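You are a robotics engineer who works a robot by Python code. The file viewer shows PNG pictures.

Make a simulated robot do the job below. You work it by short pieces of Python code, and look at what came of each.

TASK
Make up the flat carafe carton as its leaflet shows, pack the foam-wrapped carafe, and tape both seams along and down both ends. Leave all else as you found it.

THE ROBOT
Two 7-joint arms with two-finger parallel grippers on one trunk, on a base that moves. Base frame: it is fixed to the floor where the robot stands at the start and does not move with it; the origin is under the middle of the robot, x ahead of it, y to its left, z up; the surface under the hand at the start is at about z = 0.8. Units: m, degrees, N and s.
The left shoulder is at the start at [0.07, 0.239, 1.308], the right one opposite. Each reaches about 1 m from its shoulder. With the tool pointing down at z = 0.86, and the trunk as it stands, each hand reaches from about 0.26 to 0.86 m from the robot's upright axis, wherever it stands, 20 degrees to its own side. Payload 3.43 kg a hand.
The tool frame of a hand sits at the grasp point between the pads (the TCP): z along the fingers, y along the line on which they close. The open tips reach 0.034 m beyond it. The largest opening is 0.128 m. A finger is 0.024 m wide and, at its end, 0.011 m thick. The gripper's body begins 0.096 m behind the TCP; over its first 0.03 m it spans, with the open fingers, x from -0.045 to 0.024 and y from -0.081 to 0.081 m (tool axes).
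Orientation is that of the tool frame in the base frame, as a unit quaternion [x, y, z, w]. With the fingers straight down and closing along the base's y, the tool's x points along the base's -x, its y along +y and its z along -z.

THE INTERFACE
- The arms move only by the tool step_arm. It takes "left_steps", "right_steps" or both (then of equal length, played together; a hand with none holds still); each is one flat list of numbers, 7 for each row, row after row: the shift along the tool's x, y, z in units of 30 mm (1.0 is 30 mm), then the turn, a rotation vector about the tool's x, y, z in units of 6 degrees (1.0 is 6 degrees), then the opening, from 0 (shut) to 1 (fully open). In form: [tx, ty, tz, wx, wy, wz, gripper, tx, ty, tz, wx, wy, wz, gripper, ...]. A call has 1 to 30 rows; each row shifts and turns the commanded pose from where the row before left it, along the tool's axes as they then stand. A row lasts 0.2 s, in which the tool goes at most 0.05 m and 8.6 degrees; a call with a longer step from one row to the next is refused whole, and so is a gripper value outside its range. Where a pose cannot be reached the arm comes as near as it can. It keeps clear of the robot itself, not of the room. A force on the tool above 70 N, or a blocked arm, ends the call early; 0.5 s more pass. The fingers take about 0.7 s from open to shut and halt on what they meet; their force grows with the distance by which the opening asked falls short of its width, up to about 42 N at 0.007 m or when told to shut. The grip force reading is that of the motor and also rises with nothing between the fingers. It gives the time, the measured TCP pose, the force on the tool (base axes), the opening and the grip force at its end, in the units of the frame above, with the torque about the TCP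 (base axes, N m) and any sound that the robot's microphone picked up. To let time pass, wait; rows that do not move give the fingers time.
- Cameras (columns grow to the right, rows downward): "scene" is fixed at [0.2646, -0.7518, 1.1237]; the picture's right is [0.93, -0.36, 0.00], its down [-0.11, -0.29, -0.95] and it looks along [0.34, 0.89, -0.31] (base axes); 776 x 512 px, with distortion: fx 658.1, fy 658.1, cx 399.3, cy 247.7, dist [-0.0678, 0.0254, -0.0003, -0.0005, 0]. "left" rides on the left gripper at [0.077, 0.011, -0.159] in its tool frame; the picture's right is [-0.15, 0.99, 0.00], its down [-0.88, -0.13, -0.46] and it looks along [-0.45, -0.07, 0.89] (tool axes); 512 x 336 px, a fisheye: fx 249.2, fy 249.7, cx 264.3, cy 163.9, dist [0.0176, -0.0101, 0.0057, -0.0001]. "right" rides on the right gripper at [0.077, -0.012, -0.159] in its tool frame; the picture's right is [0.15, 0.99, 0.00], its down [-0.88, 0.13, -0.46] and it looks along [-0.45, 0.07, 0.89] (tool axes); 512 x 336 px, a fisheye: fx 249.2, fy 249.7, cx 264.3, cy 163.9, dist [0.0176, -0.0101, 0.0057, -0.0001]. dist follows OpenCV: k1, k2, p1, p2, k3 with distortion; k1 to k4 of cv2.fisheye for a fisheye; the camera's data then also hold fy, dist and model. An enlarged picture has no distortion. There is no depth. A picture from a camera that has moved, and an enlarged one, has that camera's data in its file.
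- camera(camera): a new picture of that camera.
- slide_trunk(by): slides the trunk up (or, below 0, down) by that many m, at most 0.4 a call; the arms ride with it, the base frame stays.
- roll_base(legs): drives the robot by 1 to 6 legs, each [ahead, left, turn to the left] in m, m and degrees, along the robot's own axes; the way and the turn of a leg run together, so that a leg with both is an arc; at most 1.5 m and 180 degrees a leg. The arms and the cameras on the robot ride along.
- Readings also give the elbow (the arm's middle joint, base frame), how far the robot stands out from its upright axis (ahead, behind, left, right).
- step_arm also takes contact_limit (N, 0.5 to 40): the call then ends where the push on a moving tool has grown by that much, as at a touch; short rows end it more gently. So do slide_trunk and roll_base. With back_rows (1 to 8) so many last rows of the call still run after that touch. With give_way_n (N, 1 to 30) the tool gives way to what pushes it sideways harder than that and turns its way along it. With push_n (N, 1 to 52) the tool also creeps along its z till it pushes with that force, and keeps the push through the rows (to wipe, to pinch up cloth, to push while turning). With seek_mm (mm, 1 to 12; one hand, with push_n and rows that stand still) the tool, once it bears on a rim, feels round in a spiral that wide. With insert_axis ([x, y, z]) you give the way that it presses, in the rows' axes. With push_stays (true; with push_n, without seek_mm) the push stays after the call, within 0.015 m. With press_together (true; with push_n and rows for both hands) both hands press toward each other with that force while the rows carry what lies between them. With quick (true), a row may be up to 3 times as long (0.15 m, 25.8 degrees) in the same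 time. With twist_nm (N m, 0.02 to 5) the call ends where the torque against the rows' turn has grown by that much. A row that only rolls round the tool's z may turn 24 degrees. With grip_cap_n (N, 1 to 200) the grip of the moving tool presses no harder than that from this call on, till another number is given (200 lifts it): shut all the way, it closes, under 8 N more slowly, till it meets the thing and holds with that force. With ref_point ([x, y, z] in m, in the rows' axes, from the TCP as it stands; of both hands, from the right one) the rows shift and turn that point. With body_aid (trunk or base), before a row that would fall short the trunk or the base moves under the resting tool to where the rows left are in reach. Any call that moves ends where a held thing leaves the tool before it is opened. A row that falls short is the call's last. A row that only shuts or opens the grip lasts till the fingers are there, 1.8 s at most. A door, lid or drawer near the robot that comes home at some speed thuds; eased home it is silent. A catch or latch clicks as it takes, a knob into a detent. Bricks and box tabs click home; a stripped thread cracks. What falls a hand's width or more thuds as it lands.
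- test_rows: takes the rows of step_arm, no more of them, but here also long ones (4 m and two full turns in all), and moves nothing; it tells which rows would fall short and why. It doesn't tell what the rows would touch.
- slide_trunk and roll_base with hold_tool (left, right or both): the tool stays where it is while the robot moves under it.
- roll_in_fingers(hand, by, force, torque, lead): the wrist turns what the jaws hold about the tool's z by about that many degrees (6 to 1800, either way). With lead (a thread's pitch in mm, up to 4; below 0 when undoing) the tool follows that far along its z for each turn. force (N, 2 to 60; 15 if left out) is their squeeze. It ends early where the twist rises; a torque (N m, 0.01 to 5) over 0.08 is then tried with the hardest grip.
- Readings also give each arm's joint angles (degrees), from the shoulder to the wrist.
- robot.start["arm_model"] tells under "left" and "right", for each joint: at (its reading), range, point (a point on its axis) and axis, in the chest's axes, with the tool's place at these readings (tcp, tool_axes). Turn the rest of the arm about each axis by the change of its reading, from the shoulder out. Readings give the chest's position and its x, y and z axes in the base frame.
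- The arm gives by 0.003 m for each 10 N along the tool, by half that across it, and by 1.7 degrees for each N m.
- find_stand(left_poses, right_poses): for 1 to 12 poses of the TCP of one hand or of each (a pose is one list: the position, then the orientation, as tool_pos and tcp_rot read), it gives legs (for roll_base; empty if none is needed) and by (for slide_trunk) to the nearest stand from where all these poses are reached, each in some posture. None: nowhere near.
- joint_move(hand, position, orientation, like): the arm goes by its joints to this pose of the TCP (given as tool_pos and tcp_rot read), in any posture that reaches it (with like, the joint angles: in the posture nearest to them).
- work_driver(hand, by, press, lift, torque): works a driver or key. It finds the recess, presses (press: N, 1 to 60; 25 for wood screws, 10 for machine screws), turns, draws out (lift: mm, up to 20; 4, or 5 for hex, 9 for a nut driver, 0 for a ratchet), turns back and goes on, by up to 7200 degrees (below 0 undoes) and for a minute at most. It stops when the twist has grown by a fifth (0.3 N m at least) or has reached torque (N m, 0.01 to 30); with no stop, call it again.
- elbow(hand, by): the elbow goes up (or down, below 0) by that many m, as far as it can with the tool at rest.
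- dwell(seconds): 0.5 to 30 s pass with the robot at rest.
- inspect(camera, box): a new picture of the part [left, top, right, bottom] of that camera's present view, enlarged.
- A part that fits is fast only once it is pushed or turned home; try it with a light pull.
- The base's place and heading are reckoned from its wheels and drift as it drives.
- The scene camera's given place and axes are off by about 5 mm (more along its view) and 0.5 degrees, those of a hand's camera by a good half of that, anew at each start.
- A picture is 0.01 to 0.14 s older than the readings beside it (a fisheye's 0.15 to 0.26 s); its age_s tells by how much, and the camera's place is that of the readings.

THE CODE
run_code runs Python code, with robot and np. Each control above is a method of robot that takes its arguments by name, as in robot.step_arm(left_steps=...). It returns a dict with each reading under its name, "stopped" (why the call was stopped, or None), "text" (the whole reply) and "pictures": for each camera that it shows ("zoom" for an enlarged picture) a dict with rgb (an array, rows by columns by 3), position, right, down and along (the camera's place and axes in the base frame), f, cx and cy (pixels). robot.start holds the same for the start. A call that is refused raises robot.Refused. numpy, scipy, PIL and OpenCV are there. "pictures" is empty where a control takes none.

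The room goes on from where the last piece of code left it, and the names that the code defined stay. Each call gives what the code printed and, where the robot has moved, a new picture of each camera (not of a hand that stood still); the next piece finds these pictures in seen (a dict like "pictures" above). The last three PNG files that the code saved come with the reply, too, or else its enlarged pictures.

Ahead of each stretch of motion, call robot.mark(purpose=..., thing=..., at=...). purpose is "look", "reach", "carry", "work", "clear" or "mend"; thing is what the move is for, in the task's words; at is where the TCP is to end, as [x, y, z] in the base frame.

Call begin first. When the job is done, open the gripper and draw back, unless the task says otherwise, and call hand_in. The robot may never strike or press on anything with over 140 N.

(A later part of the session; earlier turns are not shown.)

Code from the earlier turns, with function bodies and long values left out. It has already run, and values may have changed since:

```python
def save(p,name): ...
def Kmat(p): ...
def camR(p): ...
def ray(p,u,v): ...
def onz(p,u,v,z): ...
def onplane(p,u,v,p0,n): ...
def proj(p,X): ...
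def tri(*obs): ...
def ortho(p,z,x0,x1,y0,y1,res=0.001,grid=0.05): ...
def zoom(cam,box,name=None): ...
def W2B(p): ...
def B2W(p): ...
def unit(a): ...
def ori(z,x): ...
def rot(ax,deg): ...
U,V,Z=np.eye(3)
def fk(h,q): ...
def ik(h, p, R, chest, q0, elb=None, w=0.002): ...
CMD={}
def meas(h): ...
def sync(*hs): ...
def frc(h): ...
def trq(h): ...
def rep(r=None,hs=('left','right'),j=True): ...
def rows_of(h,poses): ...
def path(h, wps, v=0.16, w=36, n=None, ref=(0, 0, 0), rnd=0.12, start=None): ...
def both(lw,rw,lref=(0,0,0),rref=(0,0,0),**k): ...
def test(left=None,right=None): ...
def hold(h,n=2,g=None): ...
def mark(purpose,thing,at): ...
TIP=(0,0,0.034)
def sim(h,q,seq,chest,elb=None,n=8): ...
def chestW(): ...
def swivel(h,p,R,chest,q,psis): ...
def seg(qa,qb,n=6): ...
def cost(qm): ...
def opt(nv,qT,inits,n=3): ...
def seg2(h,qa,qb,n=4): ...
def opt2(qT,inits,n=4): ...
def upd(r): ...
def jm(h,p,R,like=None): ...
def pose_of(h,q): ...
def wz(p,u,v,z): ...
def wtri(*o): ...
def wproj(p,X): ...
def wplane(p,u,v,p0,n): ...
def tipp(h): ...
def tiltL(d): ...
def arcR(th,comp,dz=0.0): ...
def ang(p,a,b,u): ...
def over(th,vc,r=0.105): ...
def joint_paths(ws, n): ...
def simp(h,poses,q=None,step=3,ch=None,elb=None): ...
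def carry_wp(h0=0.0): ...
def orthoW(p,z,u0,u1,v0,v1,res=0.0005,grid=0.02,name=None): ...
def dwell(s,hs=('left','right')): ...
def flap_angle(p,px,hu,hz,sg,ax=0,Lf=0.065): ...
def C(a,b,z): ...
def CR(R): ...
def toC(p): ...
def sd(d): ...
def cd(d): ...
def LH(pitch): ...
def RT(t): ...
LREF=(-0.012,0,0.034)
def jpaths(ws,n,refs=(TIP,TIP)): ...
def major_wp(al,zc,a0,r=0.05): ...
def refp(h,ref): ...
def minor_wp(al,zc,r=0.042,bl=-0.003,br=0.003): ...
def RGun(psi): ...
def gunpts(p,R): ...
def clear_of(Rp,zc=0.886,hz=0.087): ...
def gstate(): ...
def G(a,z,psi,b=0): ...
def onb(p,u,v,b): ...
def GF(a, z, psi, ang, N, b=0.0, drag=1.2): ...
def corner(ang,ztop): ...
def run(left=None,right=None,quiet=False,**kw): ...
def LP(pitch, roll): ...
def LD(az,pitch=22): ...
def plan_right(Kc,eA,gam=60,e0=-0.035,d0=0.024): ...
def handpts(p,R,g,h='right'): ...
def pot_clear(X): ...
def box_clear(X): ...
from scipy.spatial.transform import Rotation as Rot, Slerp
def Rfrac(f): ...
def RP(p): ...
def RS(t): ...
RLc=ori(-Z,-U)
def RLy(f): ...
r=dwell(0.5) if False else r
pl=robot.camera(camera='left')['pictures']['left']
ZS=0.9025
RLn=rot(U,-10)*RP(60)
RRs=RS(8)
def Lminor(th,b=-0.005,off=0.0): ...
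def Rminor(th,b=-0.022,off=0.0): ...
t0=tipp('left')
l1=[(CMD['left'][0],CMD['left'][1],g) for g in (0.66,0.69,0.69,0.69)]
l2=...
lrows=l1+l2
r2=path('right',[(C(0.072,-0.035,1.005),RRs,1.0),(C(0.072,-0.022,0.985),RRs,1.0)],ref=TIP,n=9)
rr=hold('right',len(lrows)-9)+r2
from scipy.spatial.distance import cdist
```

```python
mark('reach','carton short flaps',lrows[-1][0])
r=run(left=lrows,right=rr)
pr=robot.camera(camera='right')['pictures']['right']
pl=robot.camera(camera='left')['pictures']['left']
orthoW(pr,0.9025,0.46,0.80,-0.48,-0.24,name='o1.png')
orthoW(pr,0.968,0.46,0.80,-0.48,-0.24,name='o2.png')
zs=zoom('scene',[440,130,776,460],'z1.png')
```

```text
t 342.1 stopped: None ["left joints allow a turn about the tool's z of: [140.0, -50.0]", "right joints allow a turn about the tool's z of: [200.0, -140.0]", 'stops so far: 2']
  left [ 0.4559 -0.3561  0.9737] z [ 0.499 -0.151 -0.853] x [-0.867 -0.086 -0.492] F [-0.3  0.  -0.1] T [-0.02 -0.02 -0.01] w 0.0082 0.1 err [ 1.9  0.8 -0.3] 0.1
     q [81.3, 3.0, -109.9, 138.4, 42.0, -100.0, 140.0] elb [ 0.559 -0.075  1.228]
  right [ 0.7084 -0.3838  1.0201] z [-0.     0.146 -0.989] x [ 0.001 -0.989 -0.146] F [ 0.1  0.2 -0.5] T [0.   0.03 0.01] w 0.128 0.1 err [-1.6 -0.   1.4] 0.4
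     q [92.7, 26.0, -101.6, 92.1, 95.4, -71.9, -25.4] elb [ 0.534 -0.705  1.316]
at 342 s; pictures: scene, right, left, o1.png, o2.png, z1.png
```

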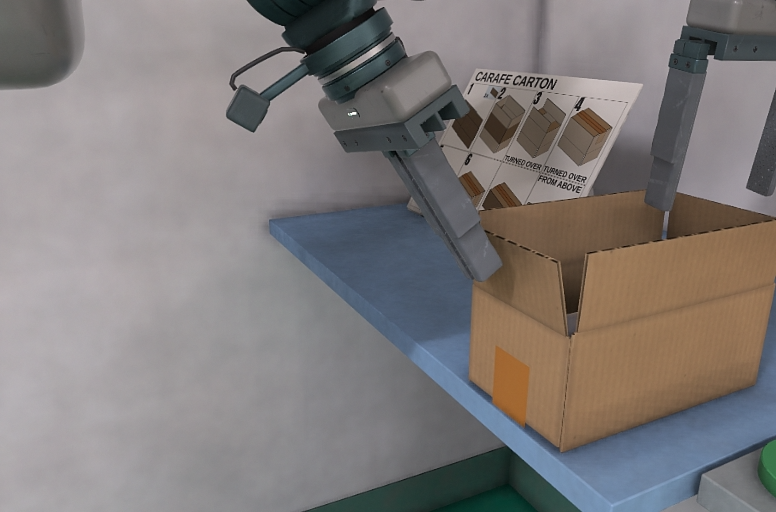

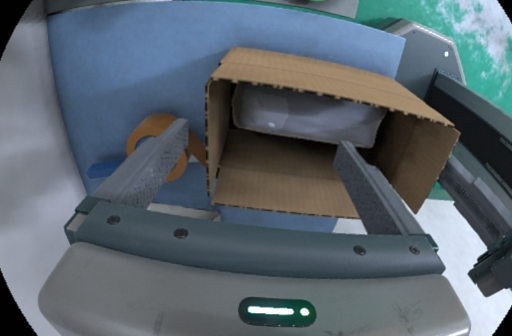

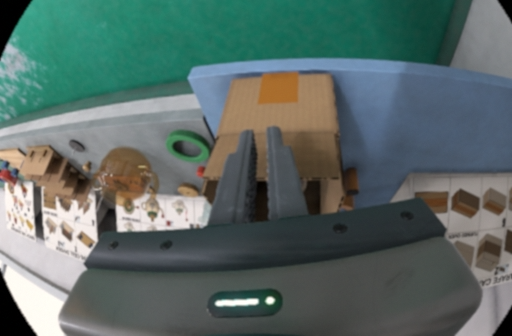

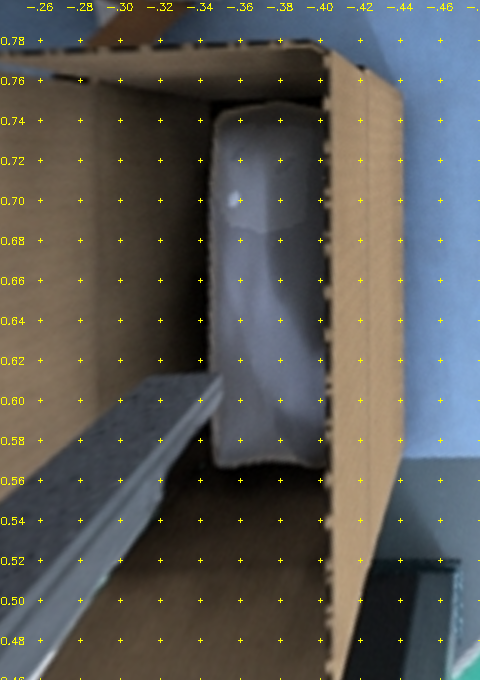

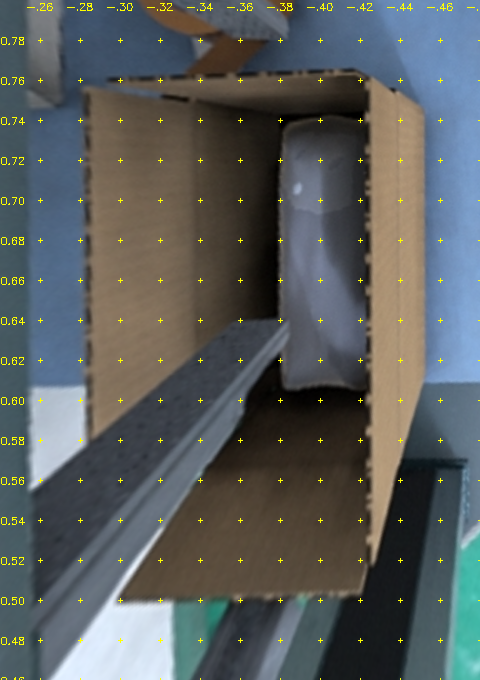

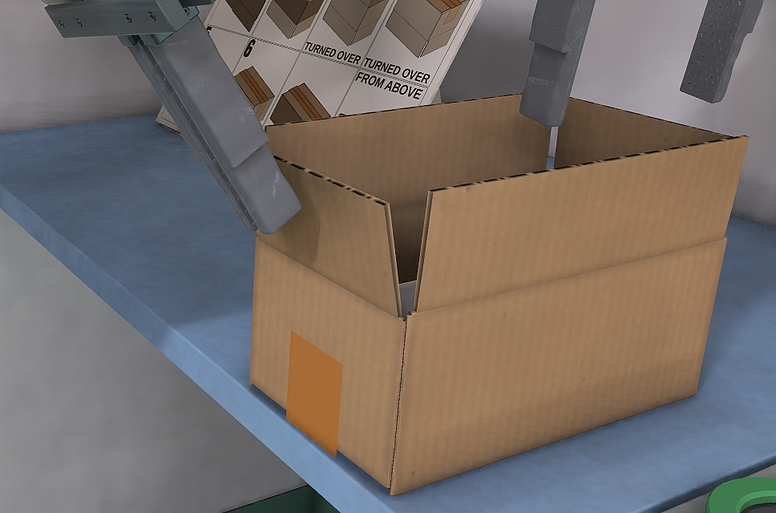

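```python
ws=[((Lminor(-24),RLn,0.0),(Rminor(-8),RRs,1.0))]
for s in np.linspace(0,1,9)[1:]:
    ws.append(((Lminor(-20+110*s),RLn,0.0),(Rminor(-5+65*s),RRs,1.0)))
lrows,rr=jpaths(ws,18)
test(left=lrows,right=rr)
print([round(float(cdist(handpts(a[0],a[1],0.07,'left'),handpts(b[0],b[1],1.0,'right')).min()),3) for a,b in zip(lrows,rr)])
mark('work','carton short flaps',rr[-1][0])
r=run(left=lrows,right=rr,contact_limit=16)
print(toC(tipp('left')),toC(tipp('right')))
zs=zoom('scene',[440,130,776,460],'z1.png')
pr=robot.camera(camera='right')['pictures']['right']
orthoW(pr,0.905,0.46,0.80,-0.48,-0.24,name='o1.png')
```

```text
Traceback (most recent call last):
  File "code142", line 5, in <module>
    test(left=lrows,right=rr)
    ~~~~^^^^^^^^^^^^^^^^^^^^^
  File "code9", line 80, in test
    a[h+'_steps']=rows_of(h,ps)
                  ~~~~~~~^^^^^^
  File "code9", line 45, in rows_of
    for (p1,R1,g) in poses:
        ^^^^^^^^^
ValueError: not enough values to unpack (expected 3, got 1)
at 342 s; pictures: none, as the robot has not moved
```

```python
def TP(tip,R,g): return (np.asarray(tip)-R.apply(TIP),R,g)
lrows=path('left',[(Lminor(-26),RLn,0.0)],ref=TIP,n=4); rr=path('right',[(Rminor(-8),RRs,1.0)],ref=TIP,n=4)
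for s in np.linspace(0,1,15)[1:]:
    lrows.append(TP(Lminor(-24+114*s),RLn,0.0)); rr.append(TP(Rminor(-7+67*s),RRs,1.0))
test(left=lrows,right=rr)
print([round(float(cdist(handpts(a[0],a[1],0.07,'left'),handpts(b[0],b[1],1.0,'right')).min()),3) for a,b in zip(lrows,rr)])
mark('work','carton short flaps',rr[-1][0])
r=run(left=lrows,right=rr,contact_limit=16)
print(toC(tipp('left')),toC(tipp('right')))
zs=zoom('scene',[440,130,776,460],'z1.png')
pr=robot.camera(camera='right')['pictures']['right']
orthoW(pr,0.905,0.46,0.80,-0.48,-0.24,name='o1.png')
```

```text
TEST every row is in reach
[0.154, 0.148, 0.142, 0.139, 0.126, 0.115, 0.104, 0.092, 0.081, 0.071, 0.06, 0.051, 0.043, 0.037, 0.032, 0.028, 0.025, 0.022]
t 347.5 stopped: None ["left joints allow a turn about the tool's z of: [340.0, -130.0]", "right joints allow a turn about the tool's z of: [190.0, -150.0]", 'stops so far: 2']
  left [ 0.5321 -0.3552  0.9429] z [ 0.493 -0.153 -0.856] x [-0.87  -0.085 -0.486] F [-4.6  0.7  6. ] T [0.06 0.22 0.02] w 0.0 22.8 err [-0.8  1.7  2.4] 0.5
     q [81.8, 9.4, -111.6, 127.5, 39.0, -86.8, 129.1] elb [ 0.561 -0.027  1.233]
  right [ 0.6504 -0.3855  0.968 ] z [ 0.007  0.144 -0.99 ] x [ 0.002 -0.99  -0.144] F [1.4 0.5 3.6] T [-0.04 -0.2   0.  ] w 0.128 0.0 err [-0.  -1.8  1.8] 0.5
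     q [88.4, 28.9, -103.8, 103.0, 86.9, -68.0, -15.7] elb [ 0.529 -0.726  1.29 ]
[-0.0891 -0.0034  0.9138] [ 0.0127 -0.0236  0.9344]
at 347 s; pictures: scene, right, left, z1.png, o1.png
```

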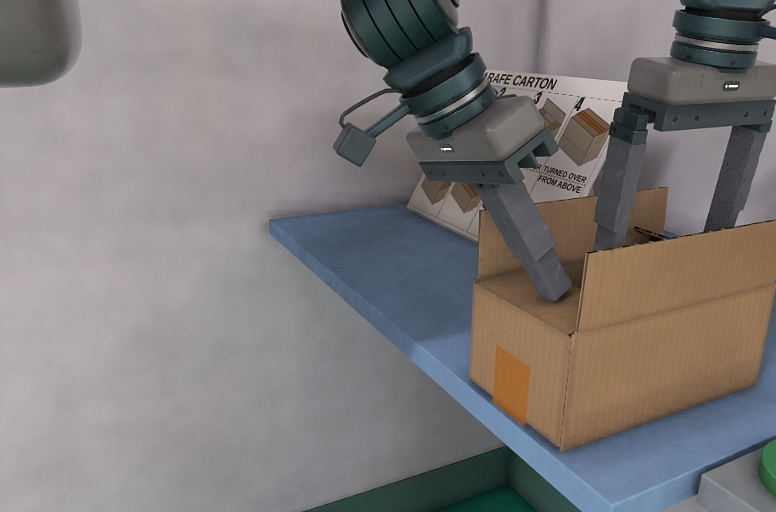

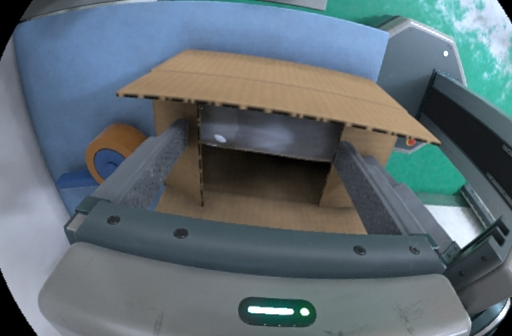

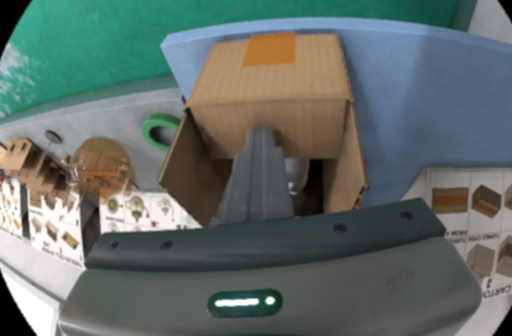

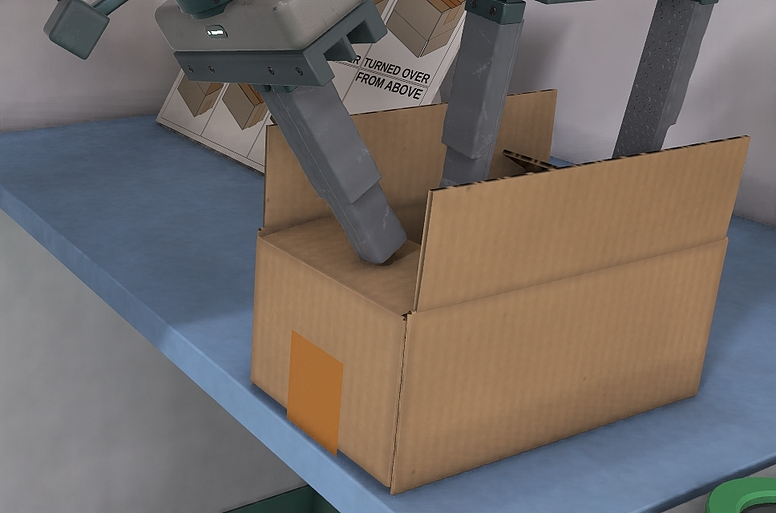

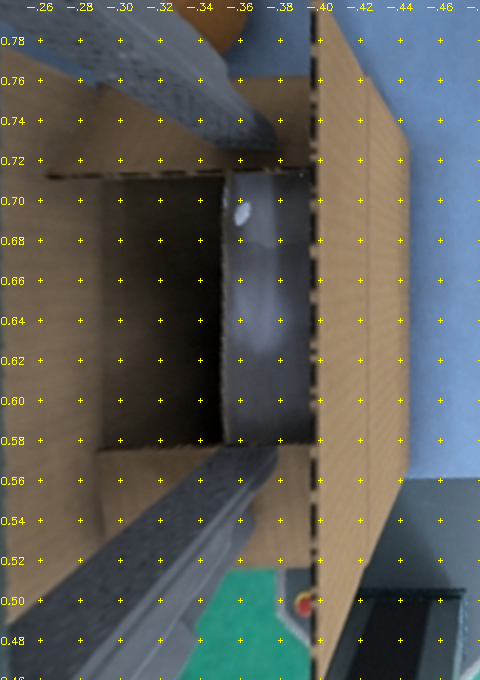

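```python
rr=[TP(Rminor(th)+np.array([-0.001,0.001,-0.0047])*(th-60)/30,RRs,1.0) for th in (66,72,78,84,88,90)]
r=run(right=rr,contact_limit=14)
print(toC(tipp('left')),toC(tipp('right')),frc('left'))
ZL=0.906; A0=-0.048
def Lmajor(th,r,off=0.0): return C(A0,0.066-r*sd(th)+(0.0015+off)*cd(th),ZL+r*cd(th)+(0.0015+off)*sd(th))
sl=Slerp([0,1],Rot.concatenate([RLn,LH(8)]))
lrows=path('left',[(C(-0.135,0.0,0.99),sl(0.06),0.0),(C(-0.135,0.06,1.03),sl(0.45),0.1),(C(-0.07,0.105,1.0),sl(0.92),0.55),(Lmajor(-3,0.058,0.015)+[0,0,0.012],LH(8),0.62)],ref=TIP,v=0.13)
print(len(lrows)); test(left=lrows); simp('left',lrows,step=3)
Rh=handpts(*CMD['right'],1.0,'right')
print([round(float(cdist(handpts(a[0],a[1],a[2],'left'),Rh).min()),3) for a in lrows])
flapL=np.array([C(a,0.07,z) for a in np.linspace(-0.122,0.122,50) for z in np.linspace(0.85,0.974,26)])
print([round(float(cdist(handpts(a[0],a[1],a[2],'left'),flapL).min()),3) for a in lrows])
pr=robot.camera(camera='right')['pictures']['right']
orthoW(pr,0.904,0.46,0.80,-0.48,-0.24,name='o1.png')
zl=zoom('left',[150,70,390,230],'z1.png')
```

```text
t 349.4 stopped: None ["right joints allow a turn about the tool's z of: [190.0, -150.0]", 'stops so far: 2']
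  right [ 0.6421 -0.385   0.9387] z [ 0.007  0.144 -0.99 ] x [-0.    -0.99  -0.144] F [ 3.4 -0.1  4.1] T [-0.04 -0.13 -0.09] w 0.1279 0.1 err [ 0.6 -2.3  4. ] 0.5
     q [86.6, 28.6, -105.9, 103.7, 84.2, -65.5, -14.1] elb [ 0.526 -0.725  1.272]
[-0.0855 -0.0038  0.9126] [ 0.0043 -0.0231  0.9051] [-0.7771  0.2758 -0.5   ]
23
TEST every row is in reach
0 [  81.    9. -111.  127.   39.  -87.  129.] 0.0 [ 0.56 -0.03  1.23] [ 0.41 -0.32  1.15]
3 [  85.   10. -104.  135.   48.  -90.  134.] 0.0 [ 0.56 -0.02  1.26] [ 0.39 -0.31  1.21]
6 [ 83.  22. -95. 137.  57. -80. 135.] 0.0 [0.55 0.06 1.26] [ 0.43 -0.25  1.25]
9 [ 79.  35. -88. 136.  69. -66. 132.] 0.0 [0.5  0.16 1.24] [ 0.47 -0.18  1.25]
12 [ 73.  46. -84. 131.  84. -52. 124.] 0.0 [0.45 0.22 1.22] [ 0.52 -0.11  1.23]
15 [ 63.  51. -79. 121. 104. -43. 110.] 0.0 [0.4  0.25 1.18] [ 0.56 -0.05  1.17]
18 [ 50.  52. -70. 112. 125. -41.  97.] 0.0 [0.36 0.25 1.13] [ 0.58 -0.01  1.1 ]
21 [ 39.  47. -63. 102. 139. -42.  90.] 0.0 [0.35 0.23 1.07] [ 0.59 -0.    1.02]
22 [ 38.  46. -62. 101. 139. -42.  90.] 0.0 [0.35 0.22 1.07] [ 0.59 -0.    1.01]
[0.017, 0.013, 0.033, 0.039, 0.049, 0.054, 0.059, 0.063, 0.066, 0.07, 0.076, 0.08, 0.079, 0.076, 0.076, 0.078, 0.084, 0.086, 0.088, 0.094, 0.095, 0.095, 0.095]
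[0.048, 0.049, 0.05, 0.059, 0.057, 0.05, 0.044, 0.04, 0.038, 0.039, 0.042, 0.044, 0.04, 0.037, 0.035, 0.035, 0.035, 0.037, 0.038, 0.039, 0.029, 0.02, 0.017]
at 349 s; pictures: scene, right, o1.png, z1.png
```

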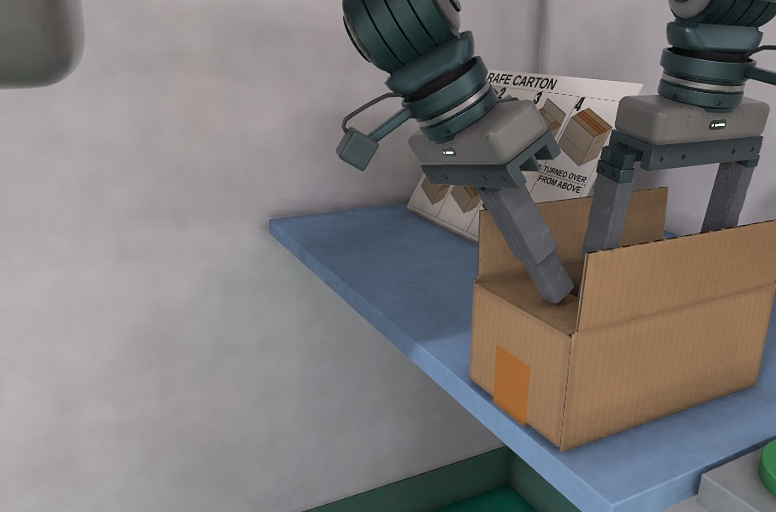

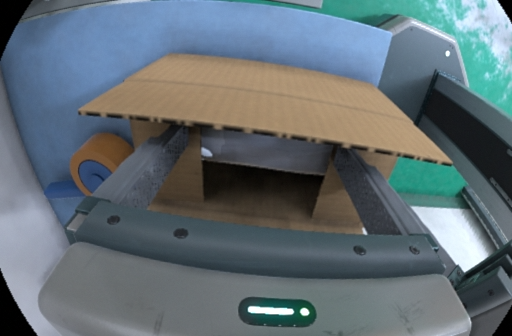

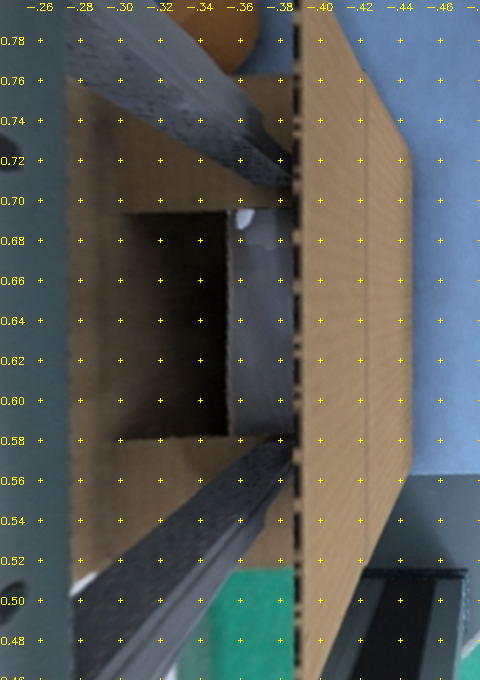

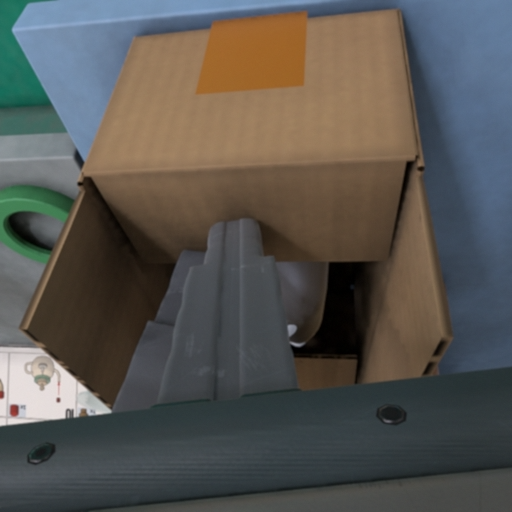

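```python
mark('reach','carton long flap',lrows[-1][0])
P,R=CMD['right']
rr=[(P+np.array([0.0,0,-0.0025])*min(1,(i+1)/3),R,1.0) for i in range(len(lrows))]
r=run(left=lrows,right=rr)
print(toC(refp('left',LREF)),toC(tipp('right')))
zs=zoom('scene',[440,130,776,460],'z1.png')
```

```text
t 355.1 stopped: None ["left joints allow a turn about the tool's z of: [280.0, -100.0]", "right joints allow a turn about the tool's z of: [190.0, -150.0]", 'stops so far: 2']
  left [ 0.5906 -0.2376  0.9791] z [ 0.    -0.99  -0.144] x [ 0.001 -0.144  0.99 ] F [-0.1  0.3  0.1] T [-0.01  0.01 -0.01] w 0.078 0.0 err [ 0.6  0.2 -0.7] 0.3
     q [40.0, 47.4, -64.6, 101.7, 141.7, -40.6, 88.4] elb [0.348 0.228 1.071]
  right [ 0.6404 -0.3841  0.9356] z [ 0.003  0.14  -0.99 ] x [-0.001 -0.99  -0.14 ] F [ 1.3 -3.   5.2] T [-0.13 -0.11  0.  ] w 0.128 0.0 err [-1.1 -1.3  3.4] 0.2
     q [86.3, 28.4, -106.1, 103.3, 84.1, -65.6, -14.2] elb [ 0.529 -0.722  1.271]
[-0.0474  0.0875  0.9623] [ 0.0025 -0.0223  0.9019]
at 355 s; pictures: scene, right, left, z1.png
```

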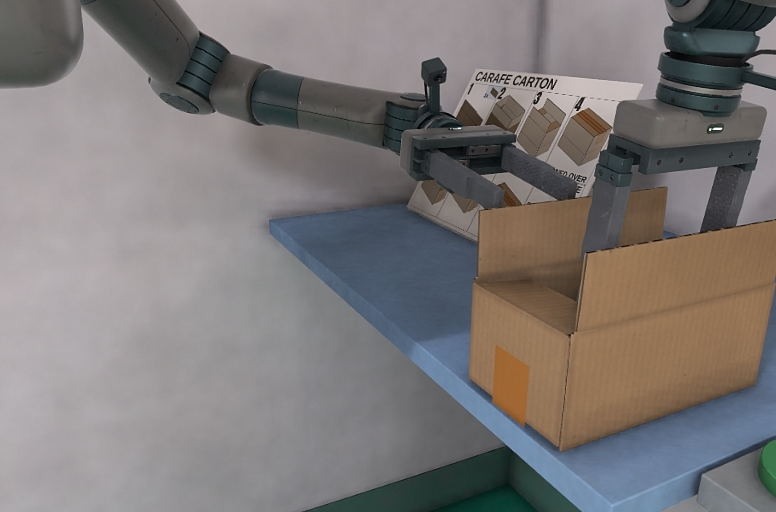

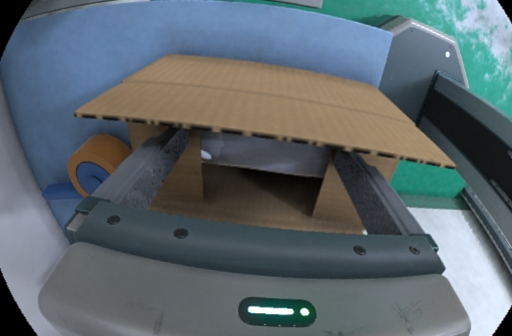

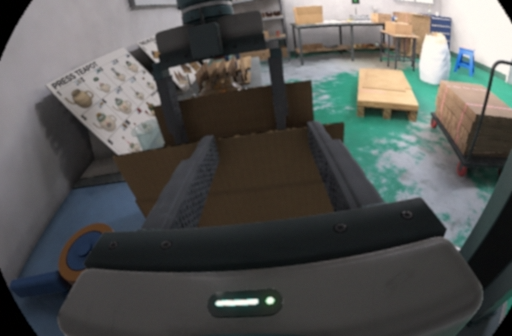

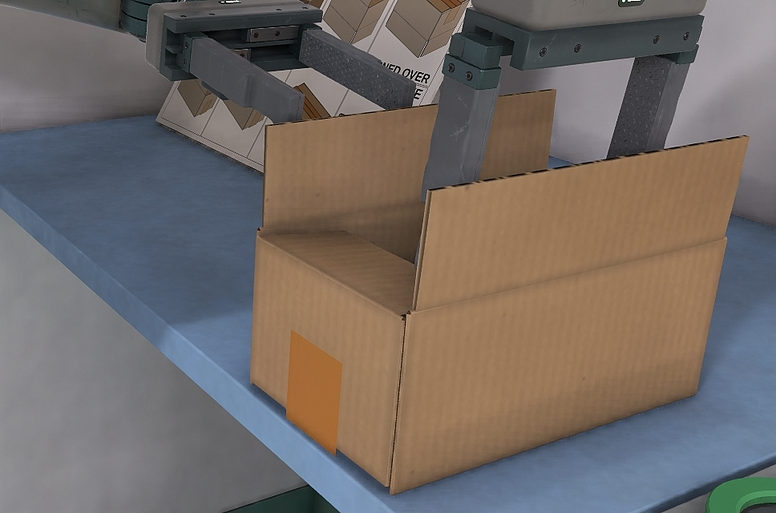

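```python
def TL(p,R,g,ref=LREF): return (np.asarray(p)-R.apply(ref),R,g)
ths=[-8,0,8,16,24,32,40,48,56,64,72,79,85,90]
rs=np.interp(ths,[-8,0,25,50,70,90],[0.060,0.060,0.052,0.046,0.044,0.044])
lrows=[TL(Lmajor(t,r_)-np.array([0,0,0.002])*max(0,(t-50)/40),LH(np.interp(t,[-8,90],[8,4])),0.62) for t,r_ in zip(ths,rs)]
test(left=lrows)
mark('work','carton long flap',lrows[-1][0])
r=run(left=lrows,contact_limit=20)
print(toC(refp('left',LREF)),toC(tipp('right')),frc('right'))
zs=zoom('scene',[440,130,776,460],'z1.png')
pr=robot.camera(camera='right')['pictures']['right']
orthoW(pr,0.91,0.46,0.80,-0.48,-0.24,name='o1.png')
```

```text
TEST every row is in reach
t 359.6 stopped: None ["left joints allow a turn about the tool's z of: [270.0, -100.0]", 'stops so far: 2']
  left [ 0.5909 -0.3037  0.9233] z [-0.008 -0.998 -0.062] x [-0.001 -0.062  0.998] F [ 0.3 -0.8  6.9] T [-0.29  0.05 -0.02] w 0.078 0.0 err [ 0.9 -1.8  3.5] 0.6
     q [34.7, 36.5, -63.9, 92.4, 142.7, -41.2, 79.7] elb [0.358 0.166 1.016]
[-0.0473  0.0201  0.9092] [ 0.0023 -0.0219  0.9017] [ 2.3639 -1.5336  3.9   ]
at 360 s; pictures: scene, left, z1.png, o1.png
```

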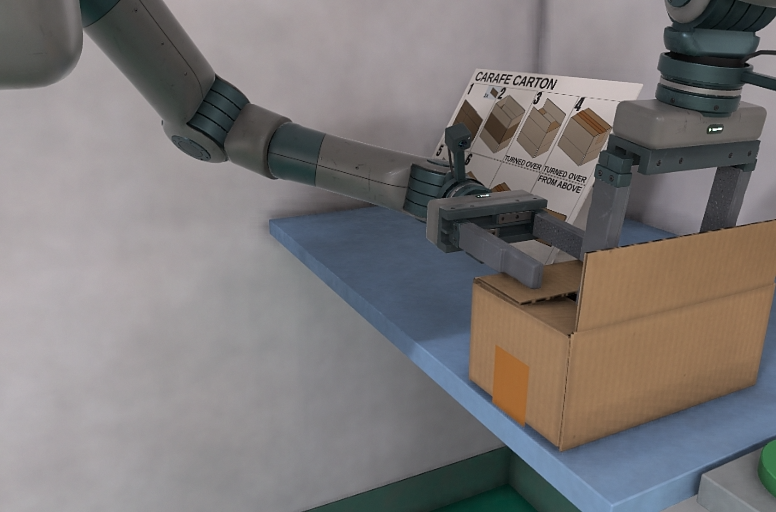

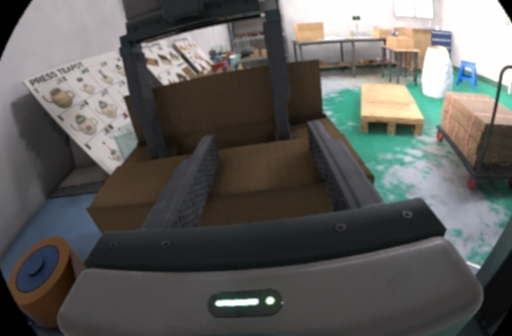

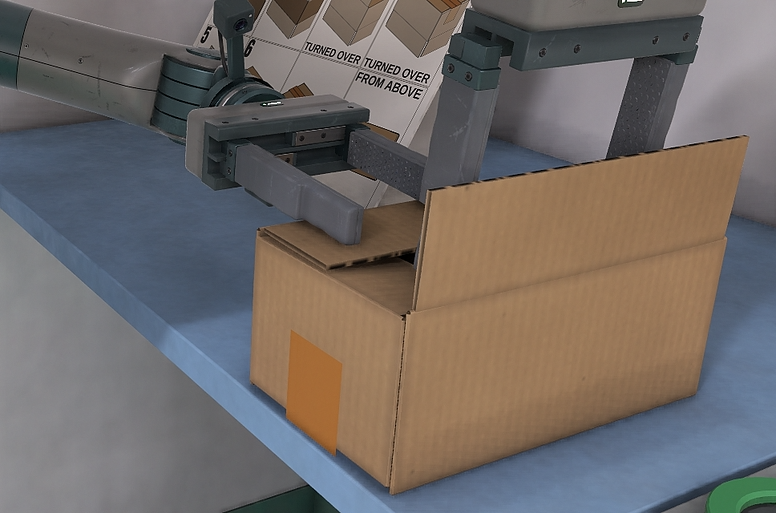

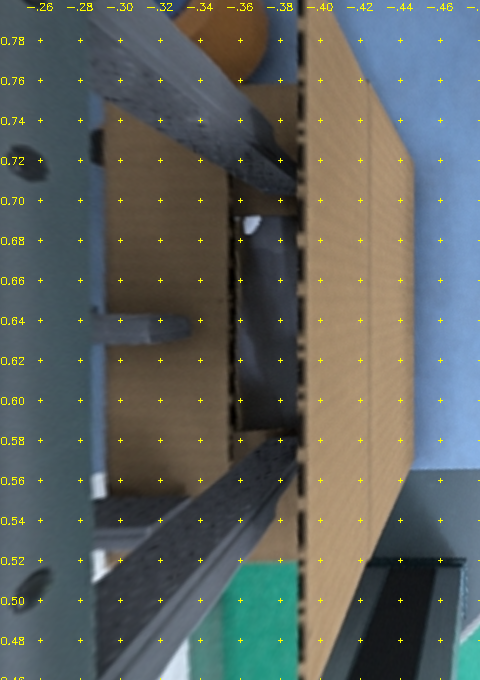

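```python
def Rmajor(th,r,off=0.0): return C(0.0,-(0.0665-r*sd(th)+(0.0015+off)*cd(th)),ZL+r*cd(th)+(0.0015+off)*sd(th))
t0=refp('right',LREF)
rr=path('right',[(t0+[0,-0.008,0.092],RS(10),1.0),(C(0,-0.088,0.997),RS(14),0.55),(Rmajor(-14,0.060),RS(14),0.5)],ref=LREF,v=0.10)
P,R=CMD['left']
lrows=[(P+np.array([0.0,0,-0.002])*min(1,(i+1)/2),R,0.62) for i in range(len(rr))]
for a in rr: print(toC(a[0]+a[1].apply(LREF)))
mark('reach','carton long flap',rr[-1][0])
r=run(left=lrows,right=rr)
print(toC(refp('left',LREF)),toC(refp('right',LREF)))
zs=zoom('scene',[440,130,776,460],'z1.png')
zl=zoom('left',[70,50,390,240],'z2.png')
```

```text
[ 0.0034 -0.0096  0.9058]
[ 0.0033 -0.0109  0.9196]
[ 0.003  -0.0126  0.9375]
[ 0.0028 -0.0143  0.9553]
[ 0.0026 -0.016   0.9732]
[ 0.0023 -0.0187  0.9899]
[ 0.0019 -0.0312  0.9957]
[ 0.0013 -0.0488  0.9961]
[ 0.0007 -0.0663  0.9965]
[ 0.0002 -0.0824  0.9957]
[ 0.     -0.0857  0.9834]
[ 0.     -0.0834  0.9696]
[ 0.     -0.0825  0.9639]
t 362.7 stopped: None ["left joints allow a turn about the tool's z of: [270.0, -100.0]", "right joints allow a turn about the tool's z of: [190.0, -140.0]", 'stops so far: 2']
  left [ 0.5905 -0.3039  0.9232] z [-0.004 -0.999 -0.054] x [-0.001 -0.054  0.999] F [-0.3  0.1 11.7] T [-0.41  0.07  0.  ] w 0.0781 0.1 err [ 0.5 -2.   5.4] 0.9
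     q [34.6, 36.4, -63.9, 92.0, 143.5, -41.5, 78.8] elb [0.356 0.163 1.012]
  right [ 0.6354 -0.4607  0.9947] z [-0.001  0.246 -0.969] x [ 0.001 -0.969 -0.246] F [-0.2  0.  -0.6] T [-0.01  0.02  0.01] w 0.0882 0.0 err [-2.6 -1.4  0.8] 0.2
     q [89.2, 42.3, -101.6, 109.3, 91.3, -65.6, -24.5] elb [ 0.476 -0.808  1.296]
[-0.0476  0.0198  0.9094] [-0.0027 -0.0837  0.9647]
at 364 s; pictures: scene, right, z1.png, z2.png
```

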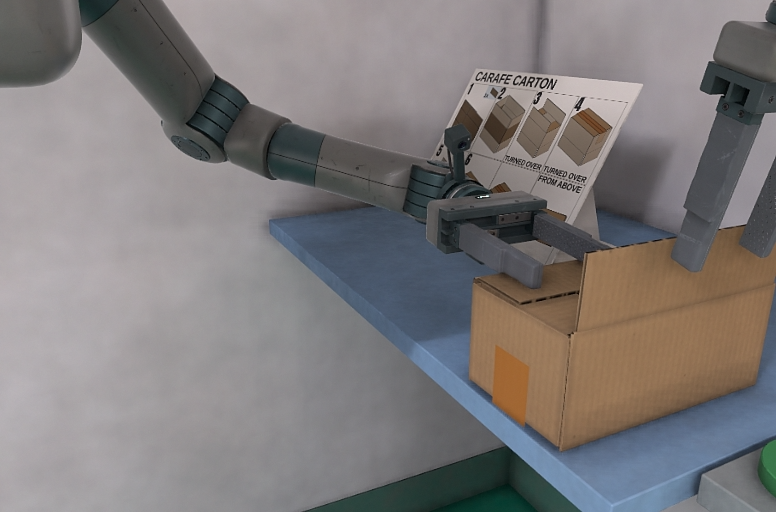

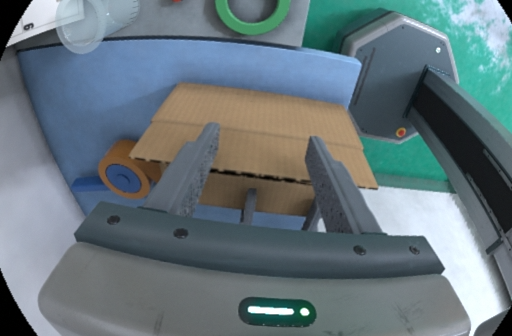

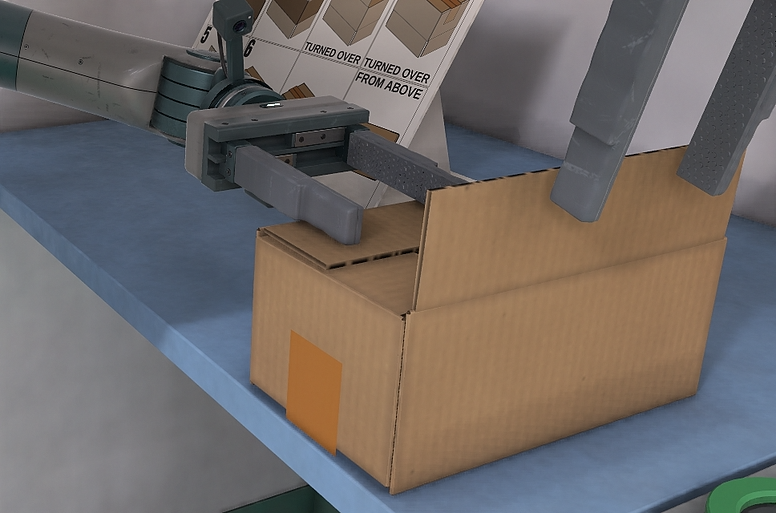

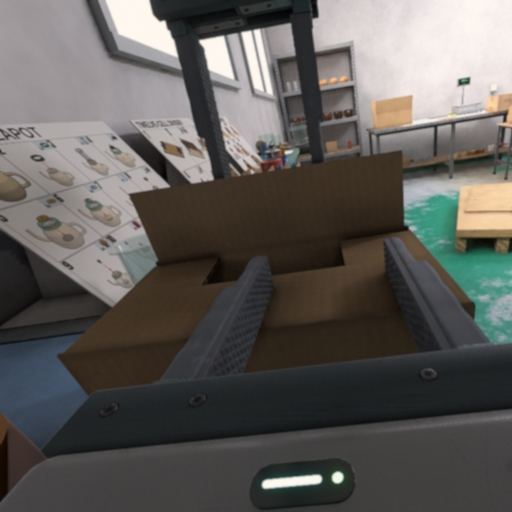

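```python
ths=[-8,0,8,16,24,32,40,48,56,64,72,79,85,90]
rs=np.interp(ths,[-8,0,25,50,70,90],[0.059,0.059,0.055,0.052,0.051,0.051])
rr=[TL(Rmajor(t,r_)+np.array([0.002,0,0])-np.array([0,0,0.0015])*max(0,(t-50)/40),RS(np.interp(t,[-8,90],[14,0])),0.5) for t,r_ in zip(ths,rs)]
test(right=rr)
mark('work','carton long flap',rr[-1][0])
r=run(right=rr,contact_limit=20,grip_cap_n=200)
print(toC(refp('left',LREF)),toC(refp('right',LREF)),frc('left'))
zs=zoom('scene',[440,130,776,460],'z1.png')
pr=robot.camera(camera='right')['pictures']['right']
orthoW(pr,0.909,0.46,0.80,-0.48,-0.24,name='o1.png')
```

```text
TEST every row is in reach
t 368.3 stopped: None ["right joints allow a turn about the tool's z of: [180.0, -160.0]", 'stops so far: 2']
  right [ 0.6371 -0.3814  0.9459] z [-0.001  0.01  -1.   ] x [ 0.003 -1.    -0.01 ] F [-1.1  3.2  9.6] T [ 0.23  0.11 -0.04] w 0.0643 0.2 err [-2.9  3.1  5.9] 0.6
     q [89.0, 24.3, -107.3, 102.2, 85.2, -72.3, -11.4] elb [ 0.54  -0.694  1.287]
[-0.0471  0.0209  0.91  ] [-0.001  -0.0121  0.912 ] [ 1.1657 -0.4136 10.9   ]
at 368 s; pictures: scene, right, z1.png, o1.png
```

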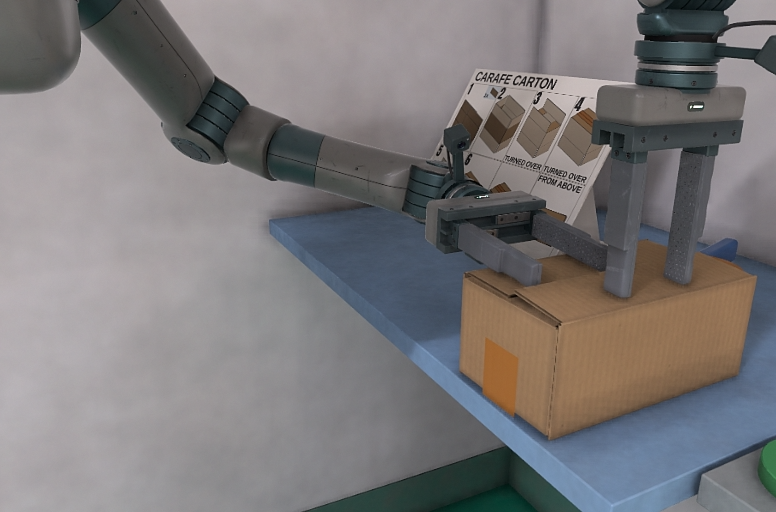

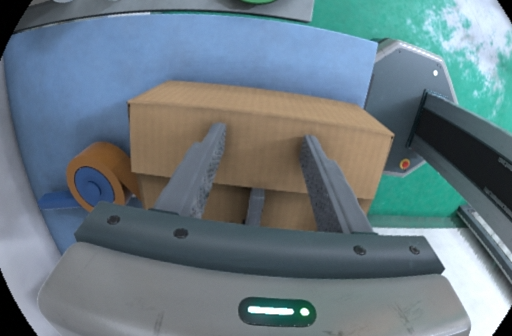

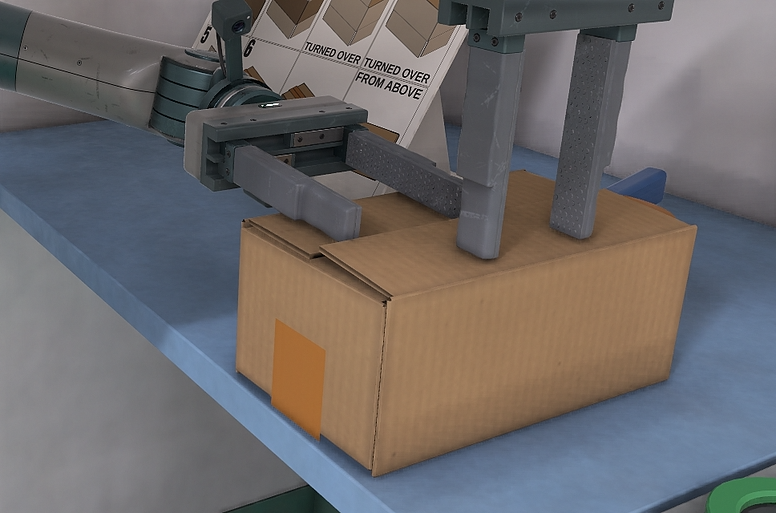

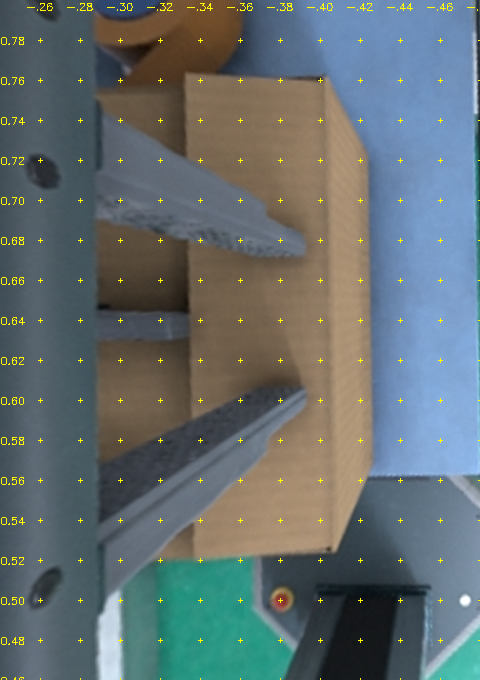

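```python
CF={'o':np.array([0.640,-0.3375,0]),'yaw':1.0}
RLh=CR(LH(0.7))
p0=CMD['left'][0]+CMD['left'][1].apply(LREF)
lrows=path('left',[(p0+[0,0.003,0.028],CR(LH(3)),0.62),(C(-0.049,-0.050,0.930),RLh,0.62),(C(-0.049,-0.050,0.917),RLh,0.62)],ref=LREF,v=0.055)
test(left=lrows)
fin=TL(C(-0.049,-0.050,0.909),RLh,0.62)
simp('left',lrows+[fin],step=5)
print(chestW())
mark('work','carton long flaps',fin[0])
r=run(left=lrows)
lrows=path('left',[(C(-0.049,-0.050,0.9045),RLh,0.62)],ref=LREF,n=4)
P,R=CMD['right']
rr=hold('right',2)+[(P+np.array([-0.001,0.002,0.003]),R,0.5),(P+np.array([-0.002,0.003,0.010]),R,0.5)]
r=run(left=lrows,right=rr)
print(toC(refp('left',LREF)),toC(refp('right',LREF)))
zs=zoom('scene',[440,130,776,460],'z1.png')
pr=robot.camera(camera='right')['pictures']['right']
orthoW(pr,0.909,0.46,0.80,-0.46,-0.22,name='o1.png')
```

```text
TEST every row is in reach
0 [ 35.  36. -64.  92. 143. -41.  80.] 0.0 [0.36 0.17 1.01] [ 0.59 -0.07  0.94]
5 [ 36.  36. -65.  95. 144. -36.  81.] 0.0 [0.36 0.16 1.02] [ 0.58 -0.08  0.95]
10 [ 36.  32. -67.  92. 146. -35.  77.] 0.0 [0.37 0.13 1.  ] [ 0.58 -0.12  0.94]
12 [ 35.  31. -66.  90. 146. -36.  76.] 0.0 [0.37 0.13 1.  ] [ 0.58 -0.12  0.92]
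[ 0.0707 -0.305   1.3025]
t 371.1 stopped: None ["left joints allow a turn about the tool's z of: [270.0, -110.0]", 'stops so far: 2']
  left [ 0.5918 -0.355   0.9303] z [ 0.036 -0.999 -0.014] x [ 0.002 -0.014  1.   ] F [ 1.1 -0.   3.4] T [ 0.05 -0.06  0.01] w 0.078 0.1 err [ 1.1 -0.4  0.9] 0.1
     q [32.0, 30.7, -61.1, 92.7, 137.9, -37.0, 82.6] elb [0.353 0.126 0.987]
t 373.1 stopped: None ["left joints allow a turn about the tool's z of: [270.0, -110.0]", "right joints allow a turn about the tool's z of: [180.0, -160.0]", 'stops so far: 2']
  left [ 0.5916 -0.355   0.9223] z [ 0.028 -1.    -0.012] x [-0.    -0.012  1.   ] F [-1.4  4.  14.1] T [ 0.13 -0.04  0.05] w 0.0781 0.3 err [ 0.9 -0.5  5.4] 0.4
     q [31.3, 30.0, -60.6, 91.4, 138.0, -38.0, 81.5] elb [0.35  0.12  0.989]
  right [ 0.6362 -0.3815  0.9512] z [-0.001 -0.001 -1.   ] x [ 0.003 -1.     0.001] F [ 0.1 -0.6  0.2] T [-0.02  0.   -0.05] w 0.0642 0.0 err [-1.8 -0.   1.2] 0.2
     q [89.2, 24.1, -107.3, 102.7, 85.1, -72.9, -10.8] elb [ 0.54  -0.696  1.287]
[-0.0483 -0.0505  0.9099] [-0.0045 -0.032   0.9172]
at 373 s; pictures: scene, right, left, z1.png, o1.png
```

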